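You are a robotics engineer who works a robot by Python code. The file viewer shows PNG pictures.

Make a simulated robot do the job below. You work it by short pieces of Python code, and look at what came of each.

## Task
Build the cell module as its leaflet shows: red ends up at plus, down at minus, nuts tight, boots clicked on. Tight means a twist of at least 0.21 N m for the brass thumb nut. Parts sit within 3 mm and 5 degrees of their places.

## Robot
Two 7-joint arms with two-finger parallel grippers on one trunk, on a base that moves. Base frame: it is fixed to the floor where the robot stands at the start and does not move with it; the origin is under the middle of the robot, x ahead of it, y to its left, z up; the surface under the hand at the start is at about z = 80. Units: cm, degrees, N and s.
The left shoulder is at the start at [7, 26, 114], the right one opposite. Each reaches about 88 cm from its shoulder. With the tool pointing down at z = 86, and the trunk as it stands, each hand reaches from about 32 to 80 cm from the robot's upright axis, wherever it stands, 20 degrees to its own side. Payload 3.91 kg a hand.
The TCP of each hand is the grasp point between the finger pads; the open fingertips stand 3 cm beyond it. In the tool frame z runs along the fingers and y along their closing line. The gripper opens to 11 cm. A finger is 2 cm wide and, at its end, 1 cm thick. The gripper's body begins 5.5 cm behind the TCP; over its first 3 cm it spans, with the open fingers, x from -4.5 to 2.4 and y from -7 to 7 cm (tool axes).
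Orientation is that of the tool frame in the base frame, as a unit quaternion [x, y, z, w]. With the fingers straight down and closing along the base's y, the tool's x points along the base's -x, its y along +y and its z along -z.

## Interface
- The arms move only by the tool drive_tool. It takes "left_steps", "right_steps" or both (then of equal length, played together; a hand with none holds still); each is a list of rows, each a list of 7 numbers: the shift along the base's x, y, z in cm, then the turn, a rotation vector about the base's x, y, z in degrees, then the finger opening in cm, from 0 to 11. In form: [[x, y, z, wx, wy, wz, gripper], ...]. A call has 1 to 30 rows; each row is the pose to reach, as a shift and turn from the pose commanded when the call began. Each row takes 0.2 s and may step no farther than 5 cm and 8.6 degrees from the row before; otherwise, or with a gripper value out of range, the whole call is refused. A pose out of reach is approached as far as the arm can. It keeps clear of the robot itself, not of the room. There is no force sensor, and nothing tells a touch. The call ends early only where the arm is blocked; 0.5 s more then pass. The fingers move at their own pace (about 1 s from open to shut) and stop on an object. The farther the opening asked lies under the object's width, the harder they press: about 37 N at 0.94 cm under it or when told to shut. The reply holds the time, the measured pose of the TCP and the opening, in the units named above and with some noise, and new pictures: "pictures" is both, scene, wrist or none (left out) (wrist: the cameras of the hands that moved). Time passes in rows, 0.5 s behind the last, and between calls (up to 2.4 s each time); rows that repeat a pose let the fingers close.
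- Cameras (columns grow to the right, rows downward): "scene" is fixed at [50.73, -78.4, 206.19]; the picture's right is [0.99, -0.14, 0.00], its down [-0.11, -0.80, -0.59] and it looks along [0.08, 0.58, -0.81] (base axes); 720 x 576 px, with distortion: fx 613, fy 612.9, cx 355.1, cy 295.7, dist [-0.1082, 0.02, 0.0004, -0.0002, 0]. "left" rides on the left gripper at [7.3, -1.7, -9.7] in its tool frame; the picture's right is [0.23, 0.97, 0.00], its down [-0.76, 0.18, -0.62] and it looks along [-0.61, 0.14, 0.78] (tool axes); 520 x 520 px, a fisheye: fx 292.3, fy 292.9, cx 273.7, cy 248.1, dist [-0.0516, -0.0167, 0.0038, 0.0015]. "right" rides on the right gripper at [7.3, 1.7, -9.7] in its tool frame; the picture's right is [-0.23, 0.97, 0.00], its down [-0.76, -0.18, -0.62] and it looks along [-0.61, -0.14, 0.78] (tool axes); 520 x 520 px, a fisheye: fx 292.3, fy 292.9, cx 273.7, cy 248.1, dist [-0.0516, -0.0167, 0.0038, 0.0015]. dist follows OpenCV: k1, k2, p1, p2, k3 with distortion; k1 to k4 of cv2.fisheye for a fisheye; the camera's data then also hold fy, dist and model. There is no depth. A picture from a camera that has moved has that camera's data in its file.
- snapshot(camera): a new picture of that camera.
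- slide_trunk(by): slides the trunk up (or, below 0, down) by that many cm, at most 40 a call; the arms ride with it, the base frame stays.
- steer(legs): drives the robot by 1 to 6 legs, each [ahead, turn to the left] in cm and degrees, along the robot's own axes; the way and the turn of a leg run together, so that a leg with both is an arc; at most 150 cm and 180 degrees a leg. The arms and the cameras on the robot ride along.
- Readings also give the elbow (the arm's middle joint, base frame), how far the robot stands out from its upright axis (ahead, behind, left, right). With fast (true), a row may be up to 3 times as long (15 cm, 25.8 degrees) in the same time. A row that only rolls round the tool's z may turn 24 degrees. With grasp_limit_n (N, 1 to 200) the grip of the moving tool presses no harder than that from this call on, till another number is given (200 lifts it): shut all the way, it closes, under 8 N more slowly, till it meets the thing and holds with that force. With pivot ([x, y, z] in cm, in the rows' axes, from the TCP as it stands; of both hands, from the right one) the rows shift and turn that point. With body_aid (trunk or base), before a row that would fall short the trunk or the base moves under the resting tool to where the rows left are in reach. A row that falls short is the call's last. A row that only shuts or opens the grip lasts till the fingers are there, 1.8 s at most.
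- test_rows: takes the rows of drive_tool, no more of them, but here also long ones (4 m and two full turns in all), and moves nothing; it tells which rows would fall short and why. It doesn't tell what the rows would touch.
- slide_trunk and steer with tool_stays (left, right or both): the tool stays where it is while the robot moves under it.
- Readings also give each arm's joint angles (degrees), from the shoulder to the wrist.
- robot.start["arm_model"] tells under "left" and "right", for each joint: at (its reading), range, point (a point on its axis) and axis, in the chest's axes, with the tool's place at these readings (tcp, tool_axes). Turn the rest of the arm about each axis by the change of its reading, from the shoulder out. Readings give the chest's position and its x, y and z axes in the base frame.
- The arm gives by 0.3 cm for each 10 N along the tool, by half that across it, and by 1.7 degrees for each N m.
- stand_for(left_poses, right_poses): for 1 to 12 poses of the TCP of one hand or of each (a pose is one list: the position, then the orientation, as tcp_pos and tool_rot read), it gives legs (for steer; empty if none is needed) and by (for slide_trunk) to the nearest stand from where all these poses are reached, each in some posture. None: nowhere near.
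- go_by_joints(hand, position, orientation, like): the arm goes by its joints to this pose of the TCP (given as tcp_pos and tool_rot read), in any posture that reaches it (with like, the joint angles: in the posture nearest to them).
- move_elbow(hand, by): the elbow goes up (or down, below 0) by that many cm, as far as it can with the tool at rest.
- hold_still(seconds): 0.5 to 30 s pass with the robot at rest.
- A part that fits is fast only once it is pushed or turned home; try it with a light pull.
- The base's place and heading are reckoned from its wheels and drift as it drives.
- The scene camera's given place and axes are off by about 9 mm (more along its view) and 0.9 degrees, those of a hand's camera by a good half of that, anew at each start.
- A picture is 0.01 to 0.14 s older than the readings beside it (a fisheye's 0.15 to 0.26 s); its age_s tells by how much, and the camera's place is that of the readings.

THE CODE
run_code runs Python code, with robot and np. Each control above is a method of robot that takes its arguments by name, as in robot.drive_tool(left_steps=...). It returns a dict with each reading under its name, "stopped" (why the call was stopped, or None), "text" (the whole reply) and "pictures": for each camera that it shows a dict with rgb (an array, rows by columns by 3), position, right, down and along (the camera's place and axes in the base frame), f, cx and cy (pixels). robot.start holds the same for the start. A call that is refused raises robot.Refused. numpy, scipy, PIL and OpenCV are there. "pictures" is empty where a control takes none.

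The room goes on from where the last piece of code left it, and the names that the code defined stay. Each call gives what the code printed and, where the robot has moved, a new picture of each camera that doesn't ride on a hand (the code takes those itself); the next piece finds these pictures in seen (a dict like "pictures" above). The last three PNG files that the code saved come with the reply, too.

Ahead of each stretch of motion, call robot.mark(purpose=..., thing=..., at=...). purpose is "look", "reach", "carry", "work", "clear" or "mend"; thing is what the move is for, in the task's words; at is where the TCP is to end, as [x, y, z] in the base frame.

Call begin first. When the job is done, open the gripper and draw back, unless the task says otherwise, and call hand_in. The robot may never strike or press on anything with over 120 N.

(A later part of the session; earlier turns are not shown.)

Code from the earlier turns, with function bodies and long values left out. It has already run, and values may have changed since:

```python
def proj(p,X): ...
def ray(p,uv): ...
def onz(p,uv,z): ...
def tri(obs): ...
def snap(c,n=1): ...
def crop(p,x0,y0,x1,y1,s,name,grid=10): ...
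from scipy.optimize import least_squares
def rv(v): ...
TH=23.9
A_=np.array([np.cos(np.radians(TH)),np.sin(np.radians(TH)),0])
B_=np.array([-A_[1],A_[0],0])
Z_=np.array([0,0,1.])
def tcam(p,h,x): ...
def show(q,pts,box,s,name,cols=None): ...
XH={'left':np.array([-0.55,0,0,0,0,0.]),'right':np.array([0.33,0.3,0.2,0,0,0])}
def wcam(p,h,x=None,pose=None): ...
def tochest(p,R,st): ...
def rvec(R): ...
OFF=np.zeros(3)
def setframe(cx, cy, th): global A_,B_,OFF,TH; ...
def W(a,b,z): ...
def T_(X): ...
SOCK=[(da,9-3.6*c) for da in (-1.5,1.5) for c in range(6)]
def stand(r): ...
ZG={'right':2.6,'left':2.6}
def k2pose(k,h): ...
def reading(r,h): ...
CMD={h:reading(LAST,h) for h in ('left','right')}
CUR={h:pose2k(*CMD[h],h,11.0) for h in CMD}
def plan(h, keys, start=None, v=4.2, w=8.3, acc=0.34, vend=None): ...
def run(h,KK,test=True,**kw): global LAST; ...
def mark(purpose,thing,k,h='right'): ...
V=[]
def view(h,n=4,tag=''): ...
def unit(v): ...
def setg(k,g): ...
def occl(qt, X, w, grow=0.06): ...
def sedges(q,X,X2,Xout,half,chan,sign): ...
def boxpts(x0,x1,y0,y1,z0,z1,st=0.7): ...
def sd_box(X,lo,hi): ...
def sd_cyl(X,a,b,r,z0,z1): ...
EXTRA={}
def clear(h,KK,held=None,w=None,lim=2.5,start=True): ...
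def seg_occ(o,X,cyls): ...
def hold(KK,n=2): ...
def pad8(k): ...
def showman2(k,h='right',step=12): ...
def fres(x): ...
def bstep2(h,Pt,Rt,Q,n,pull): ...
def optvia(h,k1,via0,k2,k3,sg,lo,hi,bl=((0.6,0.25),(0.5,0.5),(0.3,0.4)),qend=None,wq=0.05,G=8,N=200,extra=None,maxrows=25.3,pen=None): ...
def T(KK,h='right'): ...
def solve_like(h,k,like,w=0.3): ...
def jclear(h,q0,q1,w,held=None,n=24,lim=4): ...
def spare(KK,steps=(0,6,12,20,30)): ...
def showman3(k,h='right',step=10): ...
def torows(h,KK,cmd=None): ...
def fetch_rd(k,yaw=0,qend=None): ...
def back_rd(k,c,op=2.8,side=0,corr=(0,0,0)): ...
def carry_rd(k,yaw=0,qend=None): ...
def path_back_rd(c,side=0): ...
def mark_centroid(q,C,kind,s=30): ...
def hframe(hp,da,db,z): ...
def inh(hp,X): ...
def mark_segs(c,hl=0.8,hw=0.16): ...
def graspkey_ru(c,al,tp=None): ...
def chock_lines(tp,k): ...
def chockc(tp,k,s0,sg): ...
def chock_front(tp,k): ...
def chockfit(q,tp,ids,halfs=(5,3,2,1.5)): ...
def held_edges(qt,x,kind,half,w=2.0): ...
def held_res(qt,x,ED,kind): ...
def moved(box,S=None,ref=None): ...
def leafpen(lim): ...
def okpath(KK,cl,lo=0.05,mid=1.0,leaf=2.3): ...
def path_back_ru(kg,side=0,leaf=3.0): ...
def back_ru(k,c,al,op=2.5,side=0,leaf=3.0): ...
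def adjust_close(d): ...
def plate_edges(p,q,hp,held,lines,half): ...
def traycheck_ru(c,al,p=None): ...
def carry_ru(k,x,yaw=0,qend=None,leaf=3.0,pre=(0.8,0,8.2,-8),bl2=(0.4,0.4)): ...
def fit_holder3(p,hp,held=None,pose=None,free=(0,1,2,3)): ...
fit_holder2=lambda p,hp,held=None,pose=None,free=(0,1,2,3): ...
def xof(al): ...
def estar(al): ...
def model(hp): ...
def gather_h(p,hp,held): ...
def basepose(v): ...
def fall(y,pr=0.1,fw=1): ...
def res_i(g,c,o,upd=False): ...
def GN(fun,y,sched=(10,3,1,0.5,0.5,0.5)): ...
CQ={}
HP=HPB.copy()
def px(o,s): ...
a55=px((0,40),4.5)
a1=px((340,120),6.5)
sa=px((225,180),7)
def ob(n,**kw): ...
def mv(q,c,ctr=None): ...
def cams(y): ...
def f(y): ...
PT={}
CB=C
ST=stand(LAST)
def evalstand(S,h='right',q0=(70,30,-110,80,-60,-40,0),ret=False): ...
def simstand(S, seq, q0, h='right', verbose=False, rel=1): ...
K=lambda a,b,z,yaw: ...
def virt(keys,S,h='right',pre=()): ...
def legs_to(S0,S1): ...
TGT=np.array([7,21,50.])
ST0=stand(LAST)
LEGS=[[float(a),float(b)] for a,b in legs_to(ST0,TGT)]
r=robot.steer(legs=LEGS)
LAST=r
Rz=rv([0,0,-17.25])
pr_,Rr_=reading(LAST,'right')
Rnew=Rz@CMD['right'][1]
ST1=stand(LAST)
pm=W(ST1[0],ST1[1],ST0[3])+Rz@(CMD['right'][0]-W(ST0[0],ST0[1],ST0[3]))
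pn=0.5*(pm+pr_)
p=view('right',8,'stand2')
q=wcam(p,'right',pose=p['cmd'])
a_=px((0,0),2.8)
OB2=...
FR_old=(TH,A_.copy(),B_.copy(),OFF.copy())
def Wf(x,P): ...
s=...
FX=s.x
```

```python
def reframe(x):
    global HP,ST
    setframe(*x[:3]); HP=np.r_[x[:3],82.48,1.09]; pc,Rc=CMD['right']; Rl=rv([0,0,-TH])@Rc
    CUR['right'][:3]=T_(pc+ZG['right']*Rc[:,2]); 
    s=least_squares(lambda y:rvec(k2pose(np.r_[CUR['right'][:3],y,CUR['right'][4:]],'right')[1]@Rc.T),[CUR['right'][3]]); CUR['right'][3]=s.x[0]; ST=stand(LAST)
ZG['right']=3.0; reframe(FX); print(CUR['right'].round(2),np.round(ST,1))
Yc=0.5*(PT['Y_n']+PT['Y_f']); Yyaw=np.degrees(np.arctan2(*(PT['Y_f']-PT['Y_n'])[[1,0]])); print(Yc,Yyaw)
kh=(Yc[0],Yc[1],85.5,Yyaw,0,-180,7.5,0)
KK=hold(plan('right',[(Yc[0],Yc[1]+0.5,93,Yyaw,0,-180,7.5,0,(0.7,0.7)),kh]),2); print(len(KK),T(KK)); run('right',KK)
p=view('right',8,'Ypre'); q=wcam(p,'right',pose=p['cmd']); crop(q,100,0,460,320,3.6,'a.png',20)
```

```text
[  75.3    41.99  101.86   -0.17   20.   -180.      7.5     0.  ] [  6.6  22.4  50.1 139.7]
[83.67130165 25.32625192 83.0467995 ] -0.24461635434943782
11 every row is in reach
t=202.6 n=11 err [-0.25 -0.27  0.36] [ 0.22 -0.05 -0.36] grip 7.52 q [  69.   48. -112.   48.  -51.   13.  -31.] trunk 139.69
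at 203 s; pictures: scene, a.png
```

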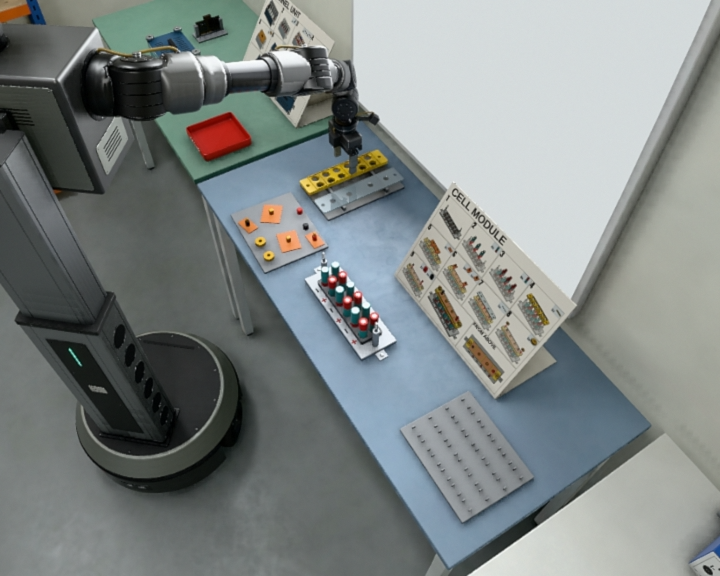

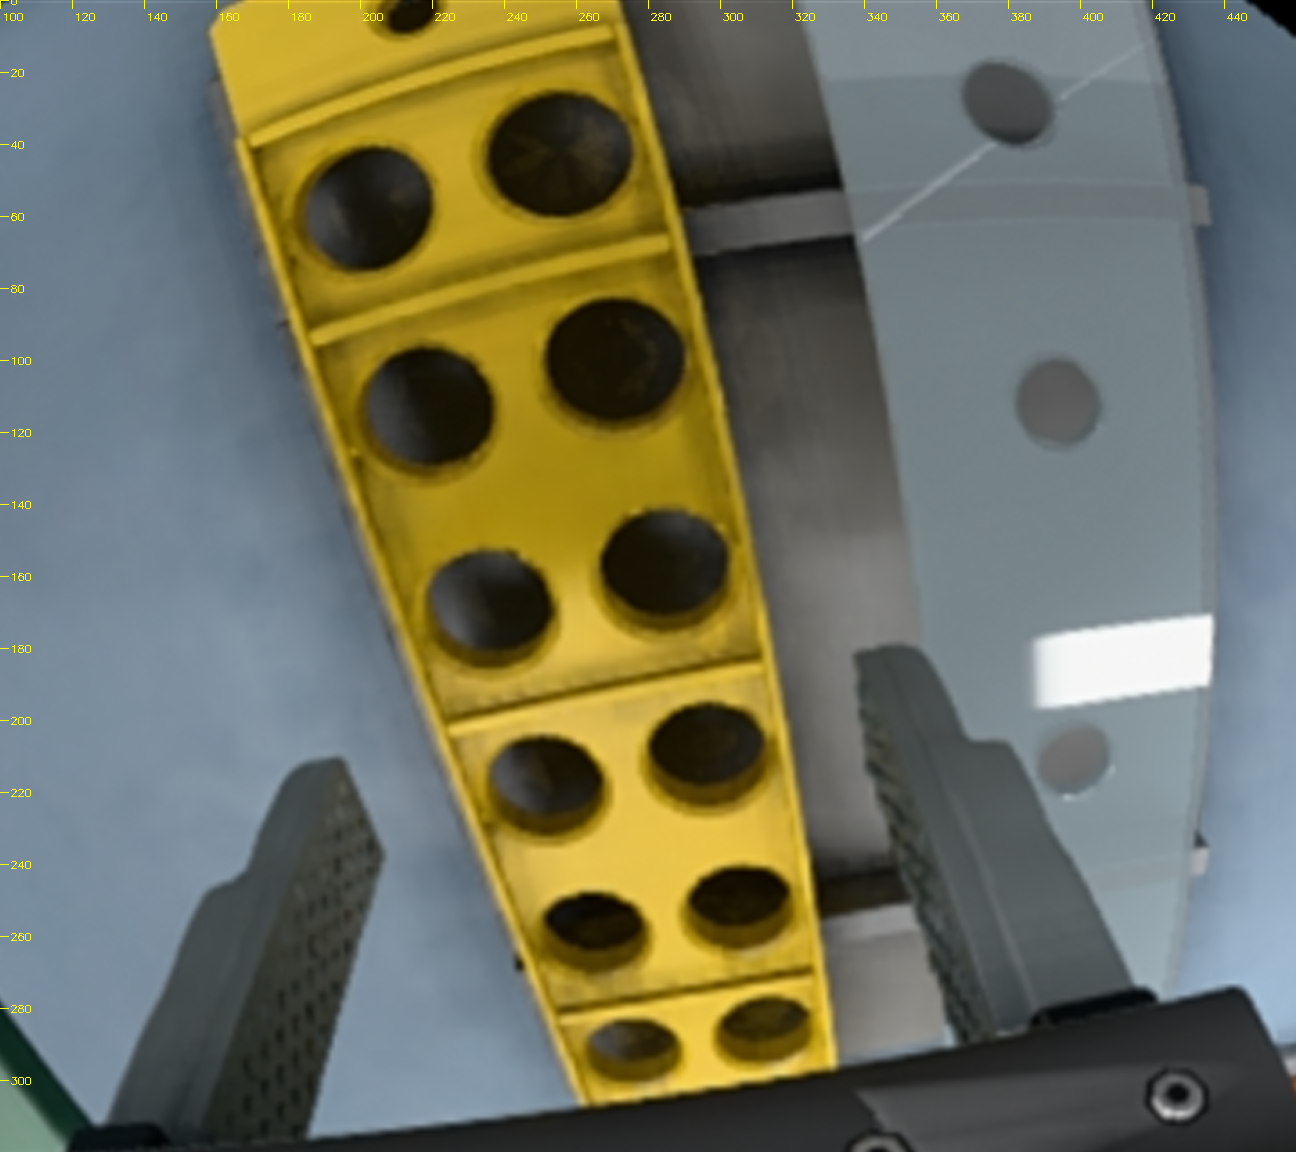

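```python
def PR(x):
    # part pose (a,b,z,yaw,rx,ry) -> origin, rotation (base frame)
    return W(*x[:3]),rv([0,0,TH+x[3]])@rv([x[4],x[5],0])
def loc(q,o,R):
    q=dict(q); q['position']=R.T@(np.asarray(q['position'])-o)
    for k in ('right','down','along'): q[k]=R.T@np.asarray(q[k])
    return q
def cres(ql,C,r,e):
    X=onz(ql,e,C[2]); d=X-C; n=np.linalg.norm(d,axis=1); u=d/n[:,None]; Xc=C+r*u; uv=proj(ql,Xc); tt=proj(ql,Xc+0.01*np.cross(Z_,u))-uv; tt/=np.linalg.norm(tt,axis=1)[:,None]
    return np.abs((e-uv)[:,0]*tt[:,1]-(e-uv)[:,1]*tt[:,0])*np.sign(n-r)
def hidden(p,q,Xw,grow=0.12):
    t,R=p['cmd']; qt=tcam(p,'right',XH['right']); uv=proj(q,Xw)
    return occl(qt,(Xw-t)@R,p['grip']+0.02,grow)|~((uv>5).all(1)&(uv<515).all(1)&(np.hypot(uv[:,0]-273.7,uv[:,1]-248.1)<295))
YH=[np.array([3.6*(i-2.5),s*1.5,0]) for i in range(6) for s in (-1,1)]
def holepts(ql,C,r,th,n=32):
    t=np.arange(n)*2*np.pi/n; d=np.stack([np.cos(t),np.sin(t),0*t],1); out=[]
    for z,zo in ((0,-th),(-th,0)):
        X=C+r*d+[0,0,z]; Xo=X+(X-ql['position'])*((zo-z)/(X[:,2]-ql['position'][2]))[:,None]; m=np.linalg.norm((Xo-C)[:,:2],axis=1)<r-0.01
        out.append((X[m],d[m],np.full(m.sum(),z)))
    return [np.concatenate(v) for v in zip(*out)]
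def fitY(p,x,free=(0,1,2,3,6,7),halfs=(6,3,2,1.5),chan=None,toponly=False,pr=None,holes=YH):
    q=wcam(p,'right',pose=p['cmd']); x=np.array(x,float); x0=x.copy(); free=list(free); ch=q['rgb'][...,0]-q['rgb'][...,2] if chan is None else chan
    for half in halfs:
        o,R=PR(x); ql=loc(q,o,R); E=[]
        for C in holes:
            X,d,z=holepts(ql,C,x[6],x[7]); m=~hidden(p,q,o+X@R.T)
            if toponly: m&=z==0
            if m.sum()<3: continue
            e,st=sedges(ql,X[m],X[m]+0.01*np.cross(Z_,d[m]),X[m]+0.02*d[m],half,ch,1)
            if (st>8).sum()>2: E.append((C,e[st>8]))
        def f(y):
            xx=x.copy(); xx[free]=y; ql=loc(q,*PR(xx))
            return np.concatenate([np.maximum(cres(ql,C,xx[6],e),cres(ql,C-[0,0,xx[7]],xx[6],e)) for C,e in E]+[[] if pr is None else (xx-x0)*pr])
        s=least_squares(f,x[free],loss='cauchy',f_scale=0.4); x[free]=s.x
    return x,[e for C,e in E],q,np.median(np.abs(s.fun))
xY,E,q,res=fitY(p,[Yc[0]+0.25,Yc[1]+0.27,82.7,0,0,0,1.12,0.8],halfs=(8,5,3,2,1.5)); print(xY.round(2),res)
x2,E,q,res=fitY(p,xY,free=range(8),halfs=(1.5,)); print(x2.round(2),res)
x3,_,_,res=fitY(V[-2],[Yc[0]-0.1,Yc[1],83.0,0,0,0,1.12,0.8],halfs=(3,2,1.5)); print(x3.round(2),res)
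show(q,E,(150,0,350,310),4.4,'a.png')
```

```text
[83.52 25.47 82.84  0.06  0.    0.    1.11  0.82] 0.22908578103863977
[83.52 25.47 82.85 -0.01 -0.08 -0.38  1.1   0.79] 0.2009055322309856
[83.68 25.29 82.87 -0.04  0.    0.    1.05  0.52] 0.11537586625047604
at 203 s; pictures: a.png
```

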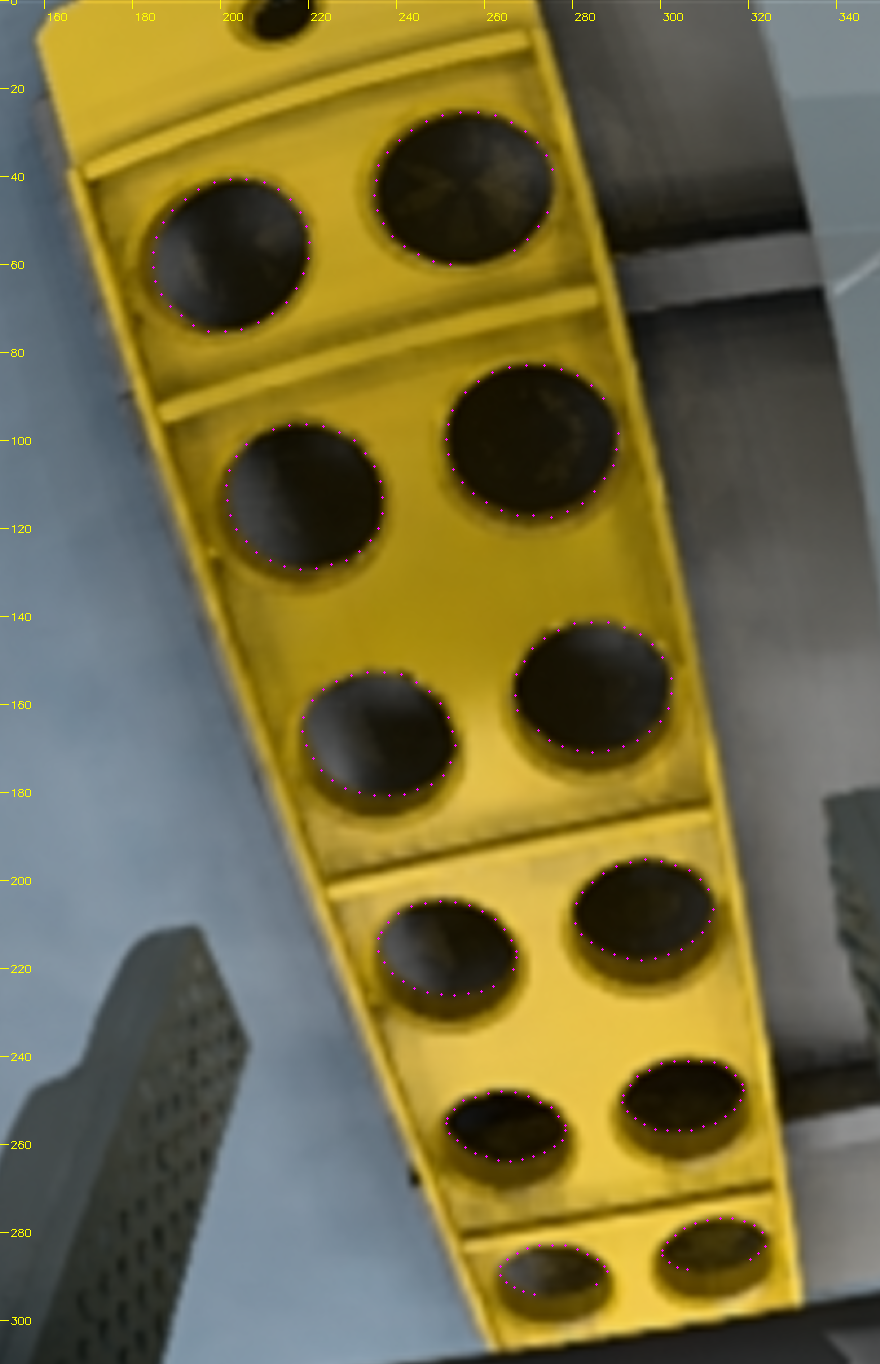

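```python
kg=np.array([83.54,25.46,81.7,0.0,0,-180,7.5,0]); mark('reach','top holder',kg)
KK=hold(plan('right',[kg],v=1.6),1); KK=np.r_[KK,setg(kg,0)[None]]; print(len(KK)); run('right',KK)
p=view('right',8,'Ygrip'); xG,E,q,res=fitY(p,xY,free=(0,1,2,3,4,5),halfs=(5,3,2,1.5)); print(xG.round(2),res); show(q,E,(120,0,400,320),4,'a.png')
```

```text
7
t=205.1 n=7 err [-0.24 -0.15  0.07] [ 0.11 -0.03 -0.6 ] grip 5.88 q [  64.   42. -113.   38.  -47.   17.  -33.] trunk 139.69 
[83.46 25.45 82.91  0.26  0.02 -0.14  1.11  0.82] 0.20297567046235682
at 205 s; pictures: scene, a.png
```

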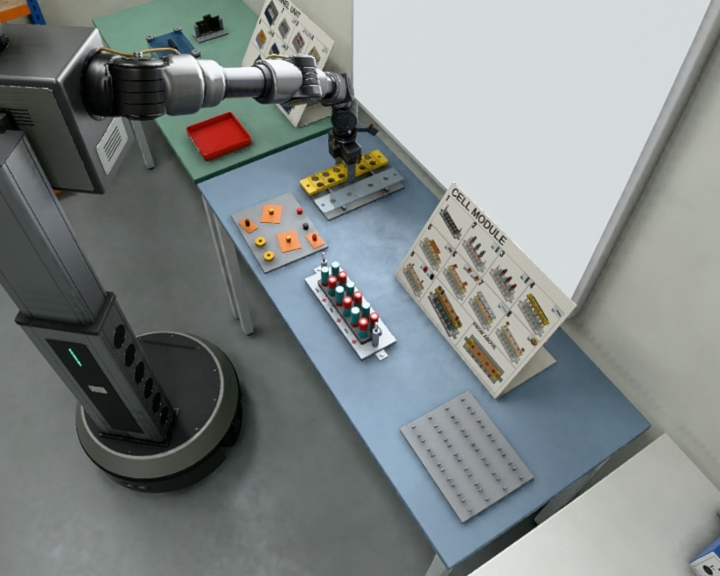

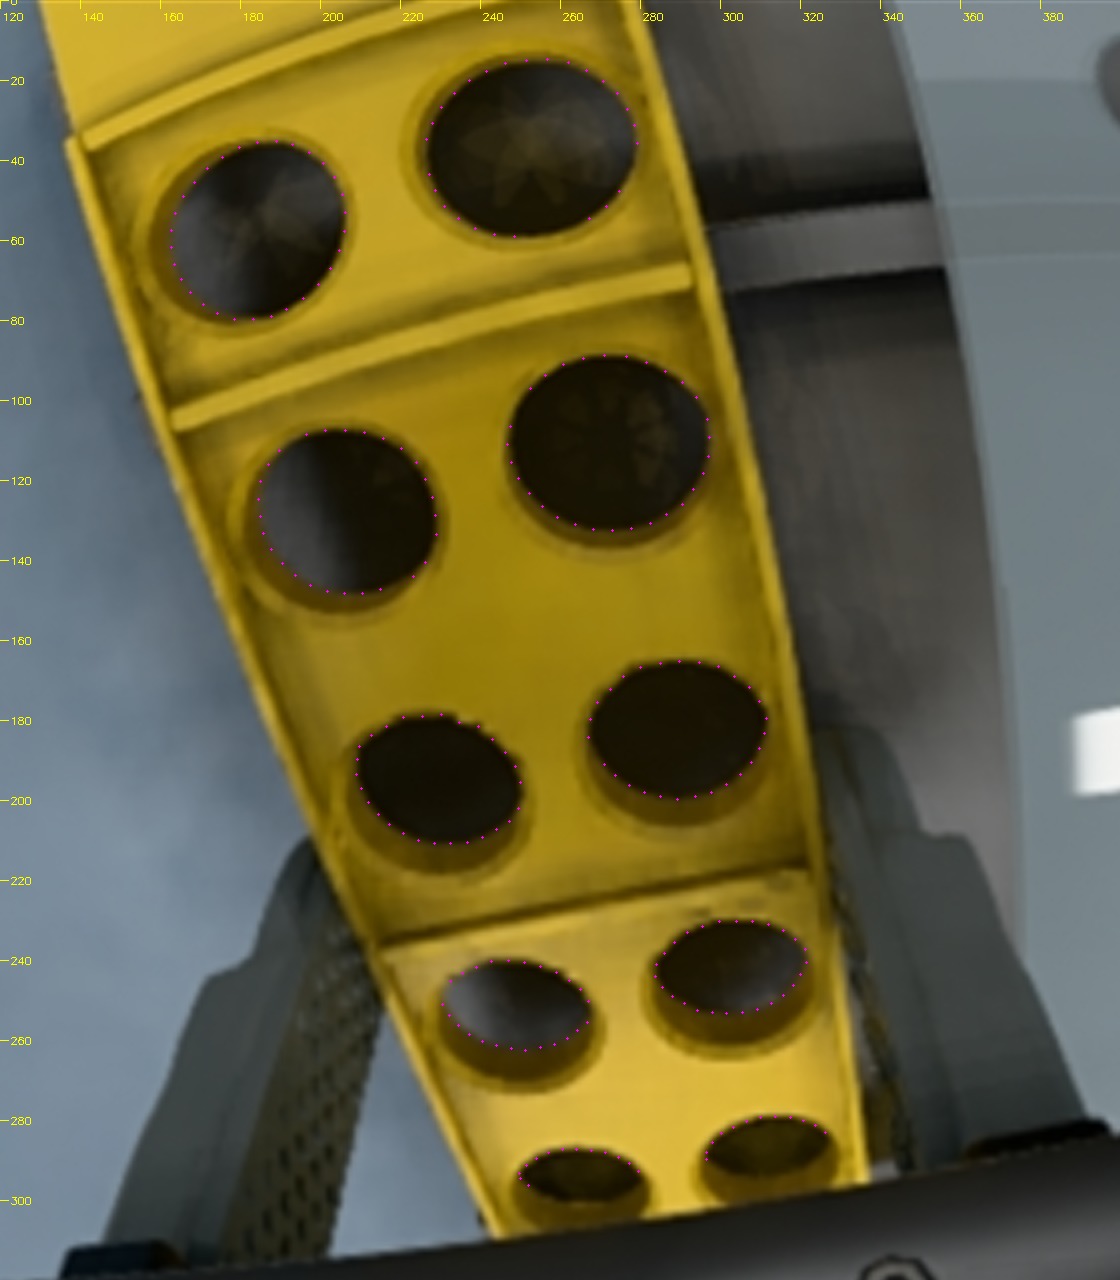

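```python
POSTS=(-16.4+12.2,-16.4-12.2)
def obstacles(X):
    o={'table':sd_box(X,[45,-79,75],[100,45,80]),'base':sd_box(X,[55,-30.4,80],[65,-2.4,81.2])}
    o['post']=np.minimum.reduce([np.minimum(sd_cyl(X,60,b,0.3,80,90.15),sd_cyl(X,60,b,0.65,80,87.1)) for b in POSTS])
    L=np.stack([(X[...,0]-75.2)*0.942-(X[...,2]-80)*0.335,X[...,1],(X[...,0]-75.2)*0.335+(X[...,2]-80)*0.942],-1); o['leaflet']=sd_box(L,[0,-55,0],[3,-12.7,29.7])
    o['cells']=sd_box(X,[57.45,-26.45,81],[62.55,-6.35,88.3]); o['wall']=101-X[...,0]
    for n,f in EXTRA.items(): o[n]=f(X)
    return o
EXTRA.clear(); EXTRA['mat']=lambda X:sd_box(X,[47,4,80],[67,28.6,80.95]); EXTRA['cover']=lambda X:sd_box(X,[70.3,13.9,80],[97.1,19.7,82.5])
MP={'A_knob':0.6,'B_knob':0.6,'R_tip':0.6,'K_tip':0.6,'nut1':1.5,'nut2':1.5,'bootR':0.8,'bootK':0.8}
EXTRA['parts']=lambda X:np.minimum.reduce([sd_cyl(X,PT[n][0],PT[n][1],r,80,PT[n][2]) for n,r in MP.items()]) if MP else np.full(X.shape[:-1],99.)
def inhand(p,x):
    t,R=p['cmd']; o,Rp=PR(x); return R.T@(o-t),R.T@Rp
def partpose(k,IH):
    t,R=k2pose(pad8(k),'right'); Rl=rv([0,0,-TH])@R@IH[1]; yaw=np.degrees(np.arctan2(Rl[1,0],Rl[0,0])); w=rvec(rv([0,0,-yaw])@Rl)
    return np.r_[T_(t+R@IH[0]),yaw,w[0],w[1]]
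def keyfor(IH,pos,yaw,k0):
    k=pad8(k0).copy()
    for i in range(3):
        x=partpose(k,IH); k[:3]+=np.asarray(pos)-x[:3]; k[3]+=(yaw-x[3]+180)%360-180
    return k
IHY=inhand(p,xG); heldY=IHY[0]+boxpts(-13.8,13.8,-3,3,-1.0,0.5,0.7)@IHY[1].T
k0=CUR['right'].copy(); kh=keyfor(IHY,(60,-16.4,92.0),-90,(60,-16.4,90.8,-90,0,-180,0)); print(kh.round(2))
mark('carry','top holder',kh-[0,0,3.8,0,0,0,0,0])
KK=hold(plan('right',[list(k0+[0,0,7,0,0,0,0,0])+[(0.7,0.3)],(69,6,94.5,-55,0,-180,0,0,(0.6,0.6)),list(kh+[0,0,3,0,0,0,0,0])+[(0.3,0.8)],kh]),2)
print(len(KK),clear('right',KK,heldY,w=6,lim=4),T(KK))
```

```text
[  60.01  -16.48   90.79  -90.26    0.   -180.      0.      0.  ]
18 {('finger', 'table'): (1.7, 0.0), ('finger', 'cover'): (1.86, 0.0), ('held', 'table'): (1.88, 0.0), ('held', 'wall'): (3.73, 1.0), ('held', 'mat'): (2.81, 0.0), ('held', 'cover'): (2.69, 0.0), ('held', 'post'): (0.82, 16.0), ('finger', 'cells'): (2.53, 18.0), ('held', 'cells'): (2.67, 16.0)} every row is in reach
at 205 s; pictures: scene
```

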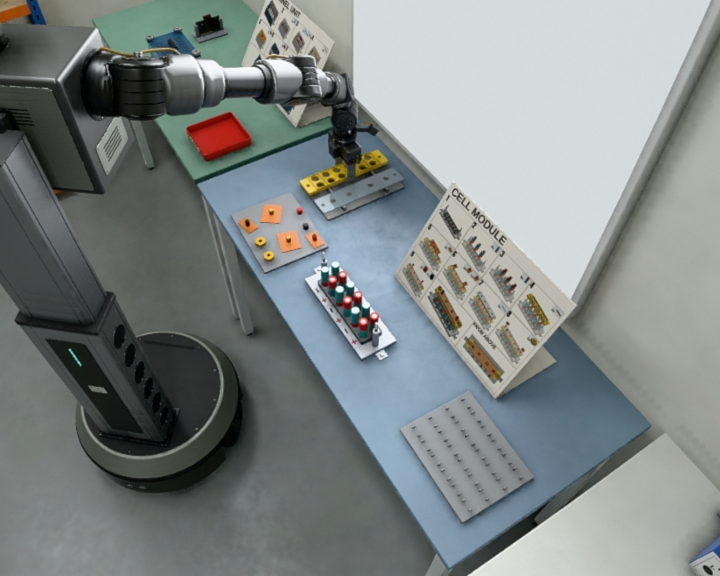

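```python
run('right',KK)
p=view('right',8,'Yhover'); xH,E,q,res=fitY(p,np.r_[partpose(CUR['right'],IHY),xG[6:]],free=(0,1,2,3,4,5),halfs=(3,2,1.5),chan=p['rgb'][...,1]-p['rgb'][...,2]); print(xH.round(2),res)
show(q,E,(60,0,460,320),3.6,'a.png')
```

```text
t=208.9 n=18 err [-0.28 -0.25  0.07] [-0.02  0.26 -0.32] grip 5.88 q [  68.  111. -136.  102.  -24.   -3.   36.] trunk 139.8 
[ 60.   -16.4   92.03 -90.1    1.23  -0.11   1.11   0.82] 0.26716321972902146
at 209 s; pictures: scene, a.png
```

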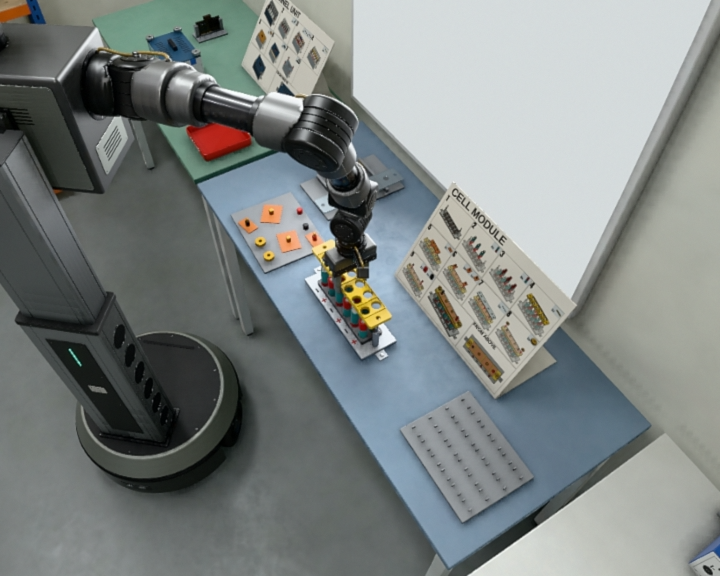

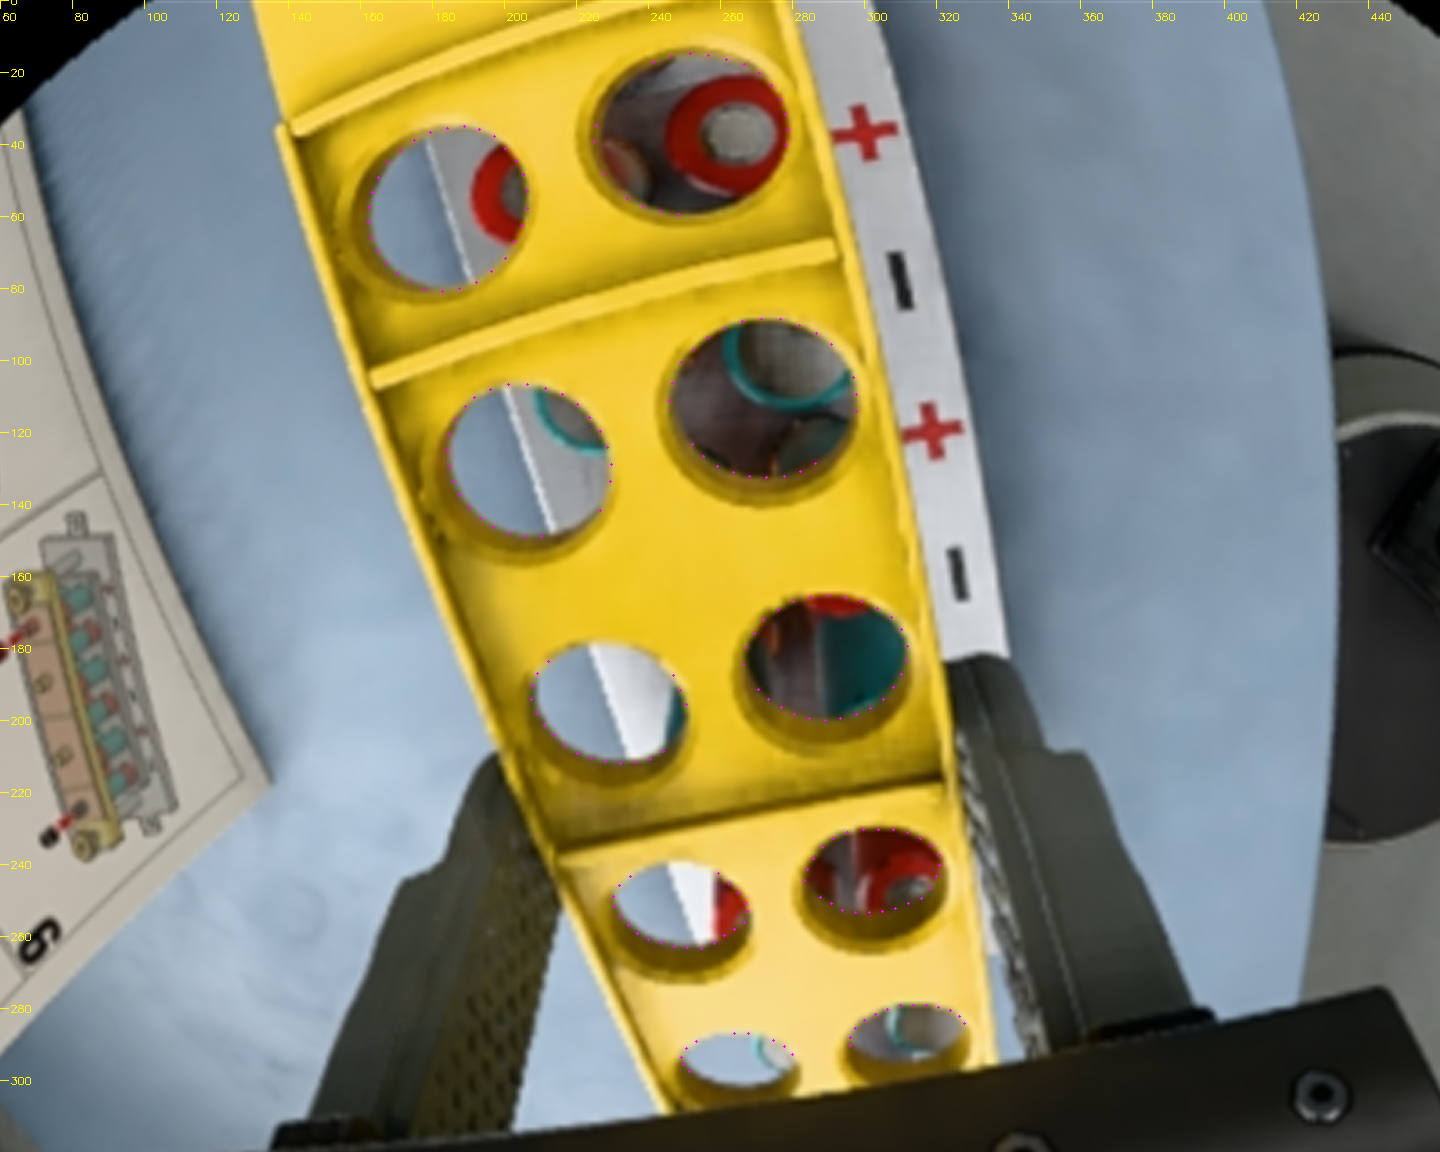

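```python
def chn(q,c):
    a=q['rgb']; return {'R':lambda:a[...,0],'G':lambda:a[...,1],'B':lambda:a[...,2],'rg':lambda:a[...,0]-a[...,1],'rb':lambda:a[...,0]-a[...,2],'gb':lambda:a[...,1]-a[...,2],'L':lambda:a.mean(-1)}[c]()
def Lf(P0,P1,n,ch,sg,step=0.4,tag='',thr=6): 
    P0,P1,n=[np.array(v,float) for v in (P0,P1,n)]; m=max(2,int(np.linalg.norm(P1-P0)/step)+1); X=np.linspace(P0,P1,m)
    return dict(t='L',P0=P0,P1=P1,X=X,T=np.tile(unit(P1-P0),(m,1)),N=np.tile(n,(m,1)),ch=ch,sg=sg,tag=tag,thr=thr)
def Cf(C,r,ch,sg,n=24,tag='',ang=None,thr=6):
    t=np.arange(n)*2*np.pi/n if ang is None else np.asarray(ang); d=np.stack([np.cos(t),np.sin(t),0*t],1); C=np.array(C,float)
    return dict(t='C',C=C,r=r,X=C+r*d,T=np.cross(Z_,d),N=d,ch=ch,sg=sg,tag=tag,thr=thr)
def fres(ql,F,e):
    if F['t']=='C': return cres(ql,F['C'],F['r'],e)
    n=np.cross(F['P0']-ql['position'],F['P1']-ql['position']); n=unit(n); n*=np.sign(n@F['N'][0]); return ray(ql,e)@n*ql['f']
def detect(q,x,feats,visf,half):
    o,R=PR(x); ql=loc(q,o,R); CH={}; out=[]
    allX=np.concatenate([F['X'] for F in feats]); allN=np.concatenate([F['N'] for F in feats]); M=np.ones(len(allX),bool)
    if visf is not None:
        for s in (-0.12,0.12): M&=visf(o+(allX+s*allN)@R.T)
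    i=0
    for j,F in enumerate(feats):
        m=M[i:i+len(F['X'])]; i+=len(F['X'])
        if not m.any(): continue
        if F['ch'] is not None and F['ch'] not in CH: CH[F['ch']]=chn(q,F['ch'])
        X=F['X'][m]; e,st=sedges(ql,X,X+0.01*F['T'][m],X+0.02*F['N'][m],half,CH.get(F['ch']),F['sg']); g=st>F['thr']
        if g.any(): out.append((j,e[g]))
    return out
def fitF(q,x,feats,visf=None,free=(0,1,2,3),halfs=(5,3,2,1.5),pr=None,x0=None):
    x=np.array(x,float); x0=x.copy() if x0 is None else np.array(x0,float); free=list(free); mk=feats if callable(feats) else (lambda x:feats)
    for half in halfs:
        D=detect(q,x,mk(x),visf,half)
        def f(y):
            xx=x.copy(); xx[free]=y; ql=loc(q,*PR(xx)); FF=mk(xx)
            return np.concatenate([fres(ql,FF[j],e) for j,e in D]+[[] if pr is None else (xx-x0)*pr])
        s=least_squares(f,x[free],loss='cauchy',f_scale=0.4 if half<3 else 0.8); x[free]=s.x
    FF=mk(x); ql=loc(q,*PR(x)); st={}
    for j,e in D: st.setdefault(FF[j]['tag'],[]).append(fres(ql,FF[j],e))
    try: sd=np.sqrt(np.diag(np.linalg.inv(s.jac.T@s.jac)))*0.4
    except Exception: sd=None
    return x,[e for j,e in D],{k:(len(np.concatenate(v)),round(float(np.median(np.concatenate(v))),2),round(float(np.median(np.abs(np.concatenate(v)))),2)) for k,v in st.items()},sd
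def markF():
    out=[]
    for c in range(6):
        for p0,p1,n in mark_segs(c): out.append(Lf([p0[0]-0.016,p0[1],-1.286],[p1[0]-0.016,p1[1],-1.286],[*n,0],'G',1,0.2,'mark',8))
    return out
def modF(x):
    # x[6:]: back, front, left, right, z of minus tops, z of buttons, r minus, r button
    F=markF(); z=-1.286
    F+=[Lf([x[6],-13.5,z],[x[6],13.5,z],[1,0,0],'R',-1,0.5,'back'),Lf([x[7],-13.5,z],[x[7],13.5,z],[-1,0,0],'R',-1,0.5,'front')]
    for s in (-1,1): F+=[Lf([s*1.6,x[8],z],[s*4.6,x[8],z],[0,1,0],'R',-1,0.5,'left'),Lf([s*1.6,x[9],z],[s*4.6,x[9],z],[0,-1,0],'R',-1,0.5,'right')]
    for k in range(12):
        F.append(Cf([*SOCK[k],x[10]],x[12],'rg',-1,24,'minus') if k%2==0 else Cf([*SOCK[k],x[11]],x[13],'rg',1,20,'btn'))
    return F
def cylvis(q,cy): return lambda X:~seg_occ(q['position'],X,cy)
def CYL(dz=0): return [(60,b,0.65,80,87.1) for b in POSTS]+[(60,b,0.3,80,90.15) for b in POSTS]+[(60+SOCK[k][0],-16.4+SOCK[k][1],1.1,81,88.0+dz) for k in range(12)]
# calibrate the module's sizes on the clear pictures from before the drive (old frame)
FR_new=(TH,A_.copy(),B_.copy(),OFF.copy()); TH,A_,B_,OFF=FR_old
xm=np.array([60,-16.4,82.48,0,0,0,4.95,-5,13.9,-13.9,5.8,5.85,0.86,0.58]); iA=[i for i,v in enumerate(V) if v['tag']=='above'][0]
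for i in (iA,51,47,44):
    qq=CQ[i]; vf=lambda X:cylvis(qq,CYL())(X)&~hidden(V[i],qq,X)
    xx,E,st,sd=fitF(qq,xm,modF,vf,free=(0,1,3,6,7,8,9,10,11,12,13) if i==iA else (6,7,8,9,10,11,12,13),pr=np.r_[np.zeros(6),np.ones(8)*0.5],halfs=(3,2,1.5)); print(i,xx.round(2),st)
    if i==iA: show(qq,E,(160,90,430,215),5,'a.png')
TH,A_,B_,OFF=FR_new
```

```text
57 [ 60.   -16.39  82.48  -0.06   0.     0.     5.03  -4.87  13.89 -13.87   5.6    5.64   0.78   0.53] {'mark': (92, -0.16, 0.49), 'back': (55, 0.02, 0.14), 'front': (46, -0.01, 0.13), 'left': (12, -0.05, 0.11), 'right': (12, 0.02, 0.09), 'minus': (137, 0.01, 0.11), 'btn': (120, -0.02, 0.13)}
51 [ 60.   -16.4   82.48   0.     0.     0.     5.01  -4.99  13.79 -13.96   5.61   5.64   0.82   0.54] {'mark': (17, -0.03, 0.2), 'back': (12, -0.01, 0.17), 'front': (15, 0.0, 0.09), 'left': (6, -0.01, 0.11), 'right': (2, -0.0, 0.15), 'minus': (116, 0.02, 0.25), 'btn': (62, -0.02, 0.37)}
47 [ 60.   -16.4   82.48   0.     0.     0.     4.94  -4.97  13.8  -14.03   5.57   5.58   0.82   0.54] {'mark': (62, -0.1, 0.19), 'back': (13, -0.04, 0.13), 'front': (34, 0.02, 0.1), 'left': (5, 0.01, 0.09), 'right': (10, -0.06, 0.25), 'minus': (127, -0.04, 0.29), 'btn': (61, 0.03, 0.2)}
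44 [ 60.   -16.4   82.48   0.     0.     0.     4.99  -5.    13.78 -14.05   5.52   5.53   0.81   0.54] {'back': (26, 0.02, 0.15), 'right': (8, 0.01, 0.08), 'left': (1, -0.01, 0.01), 'minus': (106, -0.01, 0.22), 'btn': (44, -0.0, 0.13)}
at 209 s; pictures: a.png
```

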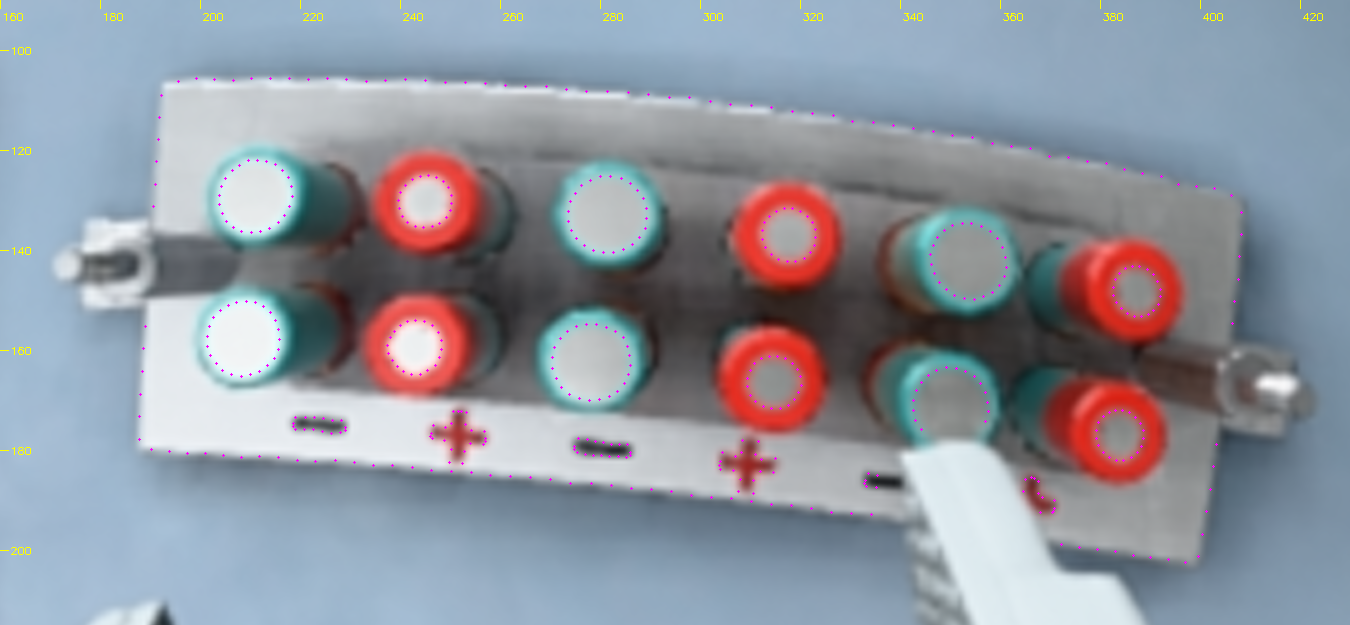

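```python
XM=np.array([60,-16.4,82.48,0,0,0,4.98,-4.97,13.82,-13.95,5.58,5.6,0.82,0.54])
def yvis(q,xy,hw=3.02):
    o,R=PR(xy); c=R.T@(q['position']-o); H=np.array(YH)[:,:2]
    def f(X):
        Xl=(X-o)@R; thru=np.ones(len(X),bool); out=np.ones(len(X),bool)
        for z in (0.55,0,-0.82):
            P=c+(Xl-c)*((z-c[2])/(Xl[:,2]-c[2]))[:,None]
            out&=(np.abs(P[:,1])>hw)|(np.abs(P[:,0])>13.9)
            if z<=0: thru&=(np.linalg.norm(P[:,None,:2]-H,axis=2).min(1)<1.08)|(Xl[:,2]>z)
        return thru|out
    return f
def measY(p,x0,free=(0,1,2,3),halfs=(6,4,2,1.5)):
    q=wcam(p,'right',pose=p['cmd']); xy=partpose(p['k'],IHY); yv=yvis(q,xy); cv=cylvis(q,CYL(-0.2))
    xx,E,st,sd=fitF(q,x0,modF(XM),lambda X:yv(X)&cv(X)&~hidden(p,q,X),free=free,halfs=halfs)
    print('module',xx[:6].round(2),st,sd.round(3)); print('held',xy.round(2)); show(q,E,(140,0,360,320),4.4,'a.png'); return xx,xy
xx,xy=measY(p,XM); xx2,_=measY(p,xx,free=range(6),halfs=(1.5,))
xH2,E,q,res=fitY(p,np.r_[xy,xG[6:]],free=(0,1,2,3),halfs=(2,1.5),chan=p['rgb'][...,1]-p['rgb'][...,2]); print(xH2.round(2),res)
```

```text
module [ 59.62 -16.48  82.41   0.13   0.     0.  ] {'mark': (64, 0.0, 0.19), 'back': (18, -0.03, 0.06), 'front': (31, -0.44, 0.44), 'minus': (21, -0.04, 0.28), 'btn': (33, -0.36, 0.56)} [0.005 0.01  0.02  0.043]
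held [ 60.   -16.4   92.   -90.     0.02  -0.14]
module [ 59.62 -16.49  82.45   0.14  -0.23  -0.4 ] {'mark': (64, 0.0, 0.15), 'back': (18, -0.32, 0.32), 'front': (31, -0.39, 0.39), 'minus': (21, 0.02, 0.21), 'btn': (32, -0.04, 0.29)} [0.005 0.01  0.021 0.048 0.109 0.078]
held [ 60.   -16.4   92.   -90.     0.02  -0.14]
[ 60.01 -16.41  92.03 -89.99   0.02  -0.14   1.11   0.82] 0.3904803171954714
at 209 s; pictures: a.png
```

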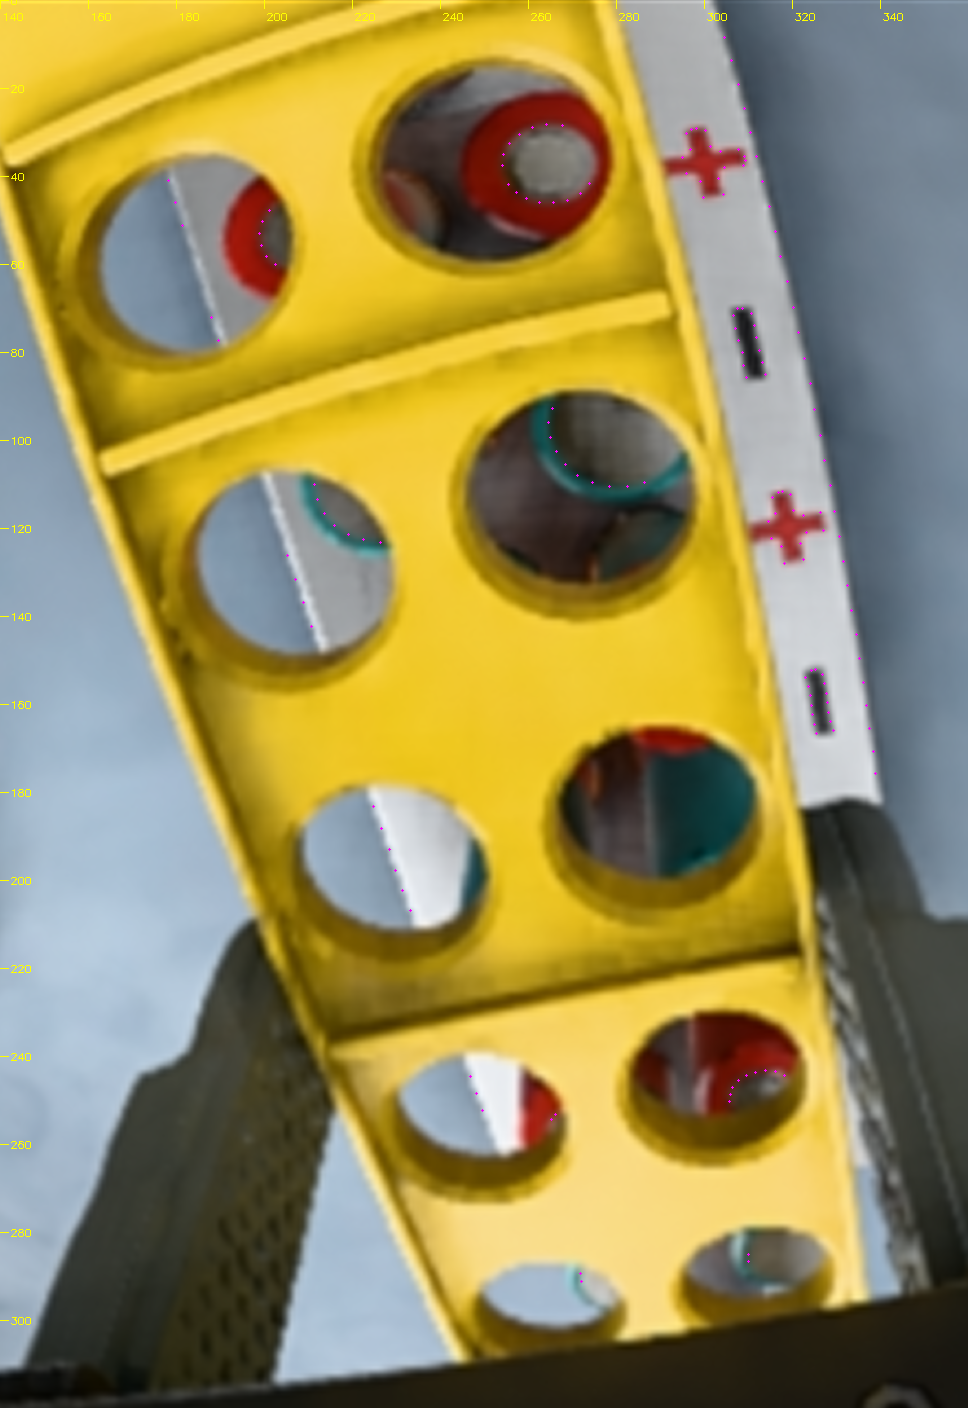

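```python
reframe(np.r_[W(59.61,-16.475,0)[:2],TH+0.13]); print(CUR['right'].round(2))
k1=keyfor(IHY,(60,-16.4,92.0),-90,CUR['right']); print(k1.round(2))
KK=np.array([k1+[0,0,z,0,0,0,0,0] for z in (0,-0.15,-0.5,-1.1,-1.8,-2.4,-2.65,-2.65,-2.65)]); run('right',KK)
p=view('right',8,'Yhover2'); xx,xy=measY(p,XM,halfs=(3,2,1.5))
xH2,E,q,res=fitY(p,np.r_[xy,xG[6:]],free=(0,1,2,3,5),halfs=(2,1.5),chan=p['rgb'][...,1]-p['rgb'][...,2]); print(xH2.round(2),res)
```

```text
[  60.4   -16.41   90.79  -90.39    0.   -180.      0.      0.  ]
[  60.01  -16.48   90.79  -90.26    0.   -180.      0.      0.  ]
t=210.8 n=9 err [-0.16 -0.19  0.17] [-0.02  0.26 -0.45] grip 5.88 q [  72.  107. -145.   99.  -18.   -3.   37.] trunk 139.8 
module [ 59.97 -16.31  82.31  -0.01   0.     0.  ] {'mark': (60, 0.02, 0.31), 'back': (4, -0.39, 0.39), 'front': (28, -0.89, 0.89), 'left': (1, -0.16, 0.16), 'btn': (76, 0.18, 0.29), 'minus': (41, 0.09, 0.31)} [0.007 0.006 0.013 0.058]
held [ 60.   -16.4   89.35 -90.     0.02  -0.14]
[ 60.01 -16.41  89.37 -90.05   0.02  -0.46   1.11   0.82] 0.33862956037501046
at 211 s; pictures: scene, a.png
```

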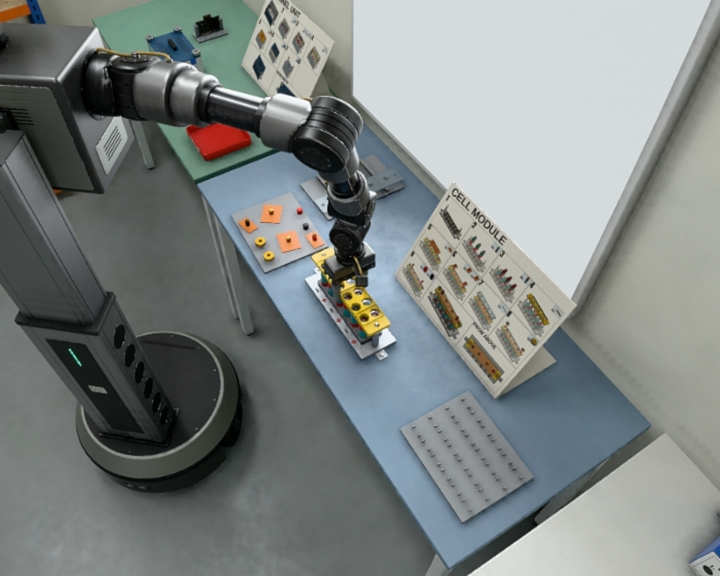

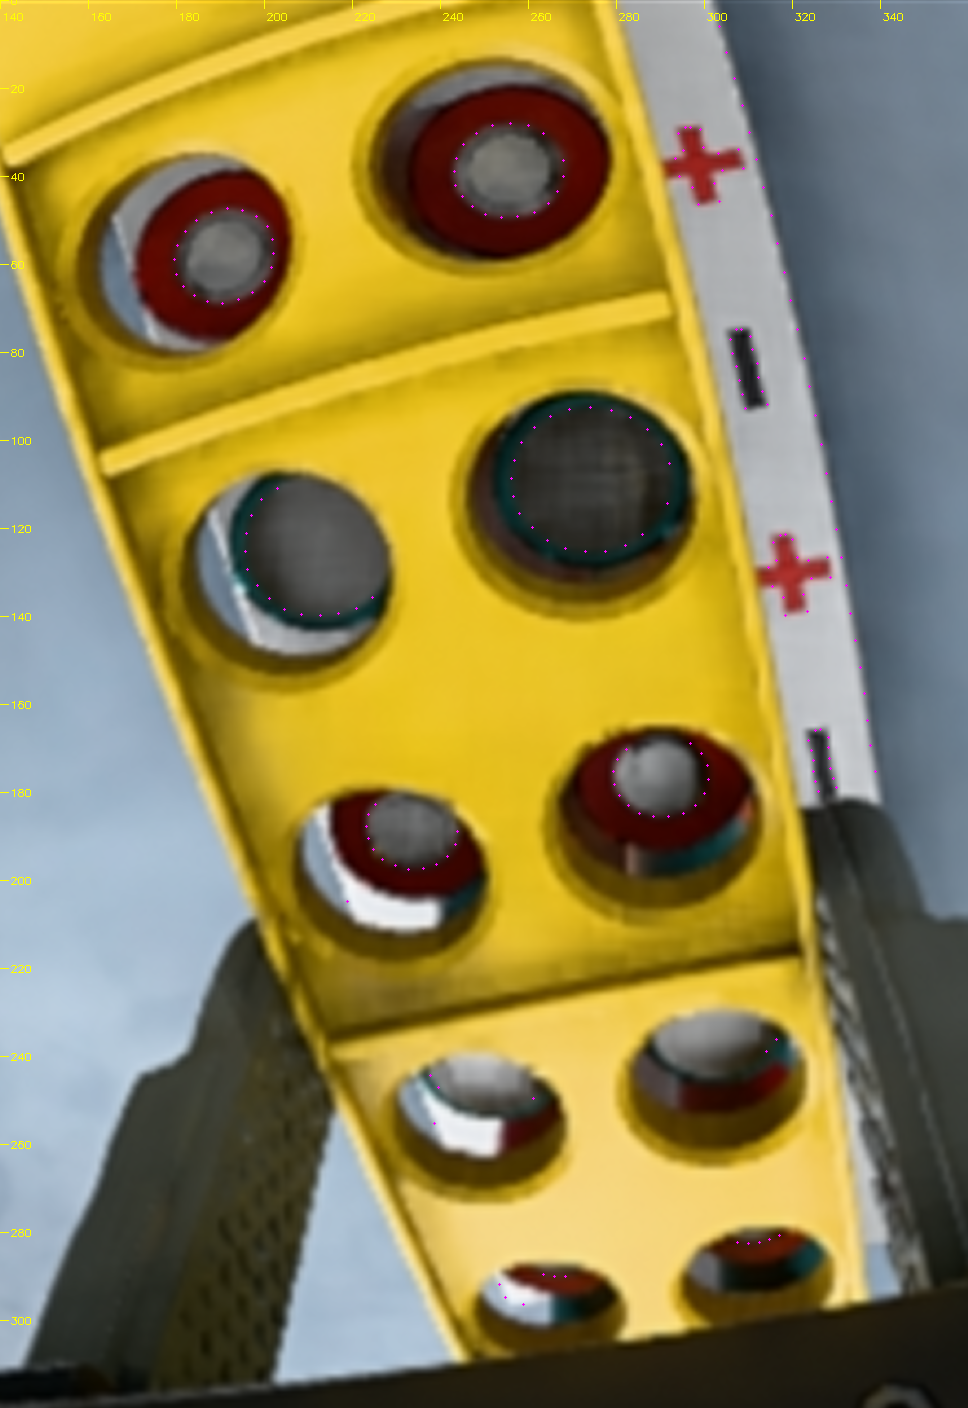

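```python
q=wcam(p,'right',pose=p['cmd']); yv=yvis(q,xy); CT=[F for F in modF(XM) if F['tag'] in('minus','btn')]
xc,E,st,sd=fitF(q,xx,CT,lambda X:yv(X)&~hidden(p,q,X),halfs=(1.5,)); print(xc[:4].round(2),st,sd.round(3))
X_,e=tri([(CB[55],a55(807,699)),(CB[1],a1(517,420)),(CB['S'],sa(690,563))]); print('shoulder z',X_[2].round(2),e)
k1=CUR['right']+np.r_[xc[0]-60.005,0.8*(xc[1]+16.405),0,0,0,0,0,0]; mark('carry','top holder',k1-[0,0,1.6,0,0,0,0,0])
KK=np.array([k1+[0,0,z,0,0,0,0,0] for z in (-0.1,-0.3,-0.55,-0.85,-1.2,-1.5,-1.65,-1.65,-1.65)]); run('right',KK)
p=view('right',8,'Yseat'); x0=XM.copy(); x0[2]=82.45; xx,xy=measY(p,x0,halfs=(3,2,1.5))
xH2,E,q,res=fitY(p,np.r_[xy,xG[6:]],free=(0,1,2,3,5),halfs=(2,1.5),chan=p['rgb'][...,1]-p['rgb'][...,2],toponly=True); print(xH2.round(2),res)
```

```text
[ 59.94 -16.32  82.38   0.01] {'btn': (76, 0.0, 0.19), 'minus': (41, 0.08, 0.23)} [0.007 0.005 0.015 0.066]
shoulder z 86.88 [array([0.49, 0.17]), array([0.1 , 0.35]), array([-0.07,  0.03])]
t=212.7 n=9 err [-0.17 -0.25  0.24] [-0.06  0.1  -0.45] grip 5.88 q [  64.  100. -148.   97.   -7.   -2.   43.] trunk 139.96 
module [ 59.91 -16.34  82.24   0.12   0.     0.  ] {'mark': (49, -0.05, 0.37), 'front': (27, -1.11, 1.11), 'minus': (95, 0.24, 0.31), 'btn': (80, 0.05, 0.21)} [0.005 0.004 0.009 0.041]
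held [ 59.93 -16.33  87.7  -90.     0.02  -0.14]
[ 59.94 -16.32  87.65 -89.98   0.02   0.39   1.11   0.82] 0.24376978429362367
at 213 s; pictures: scene, a.png
```

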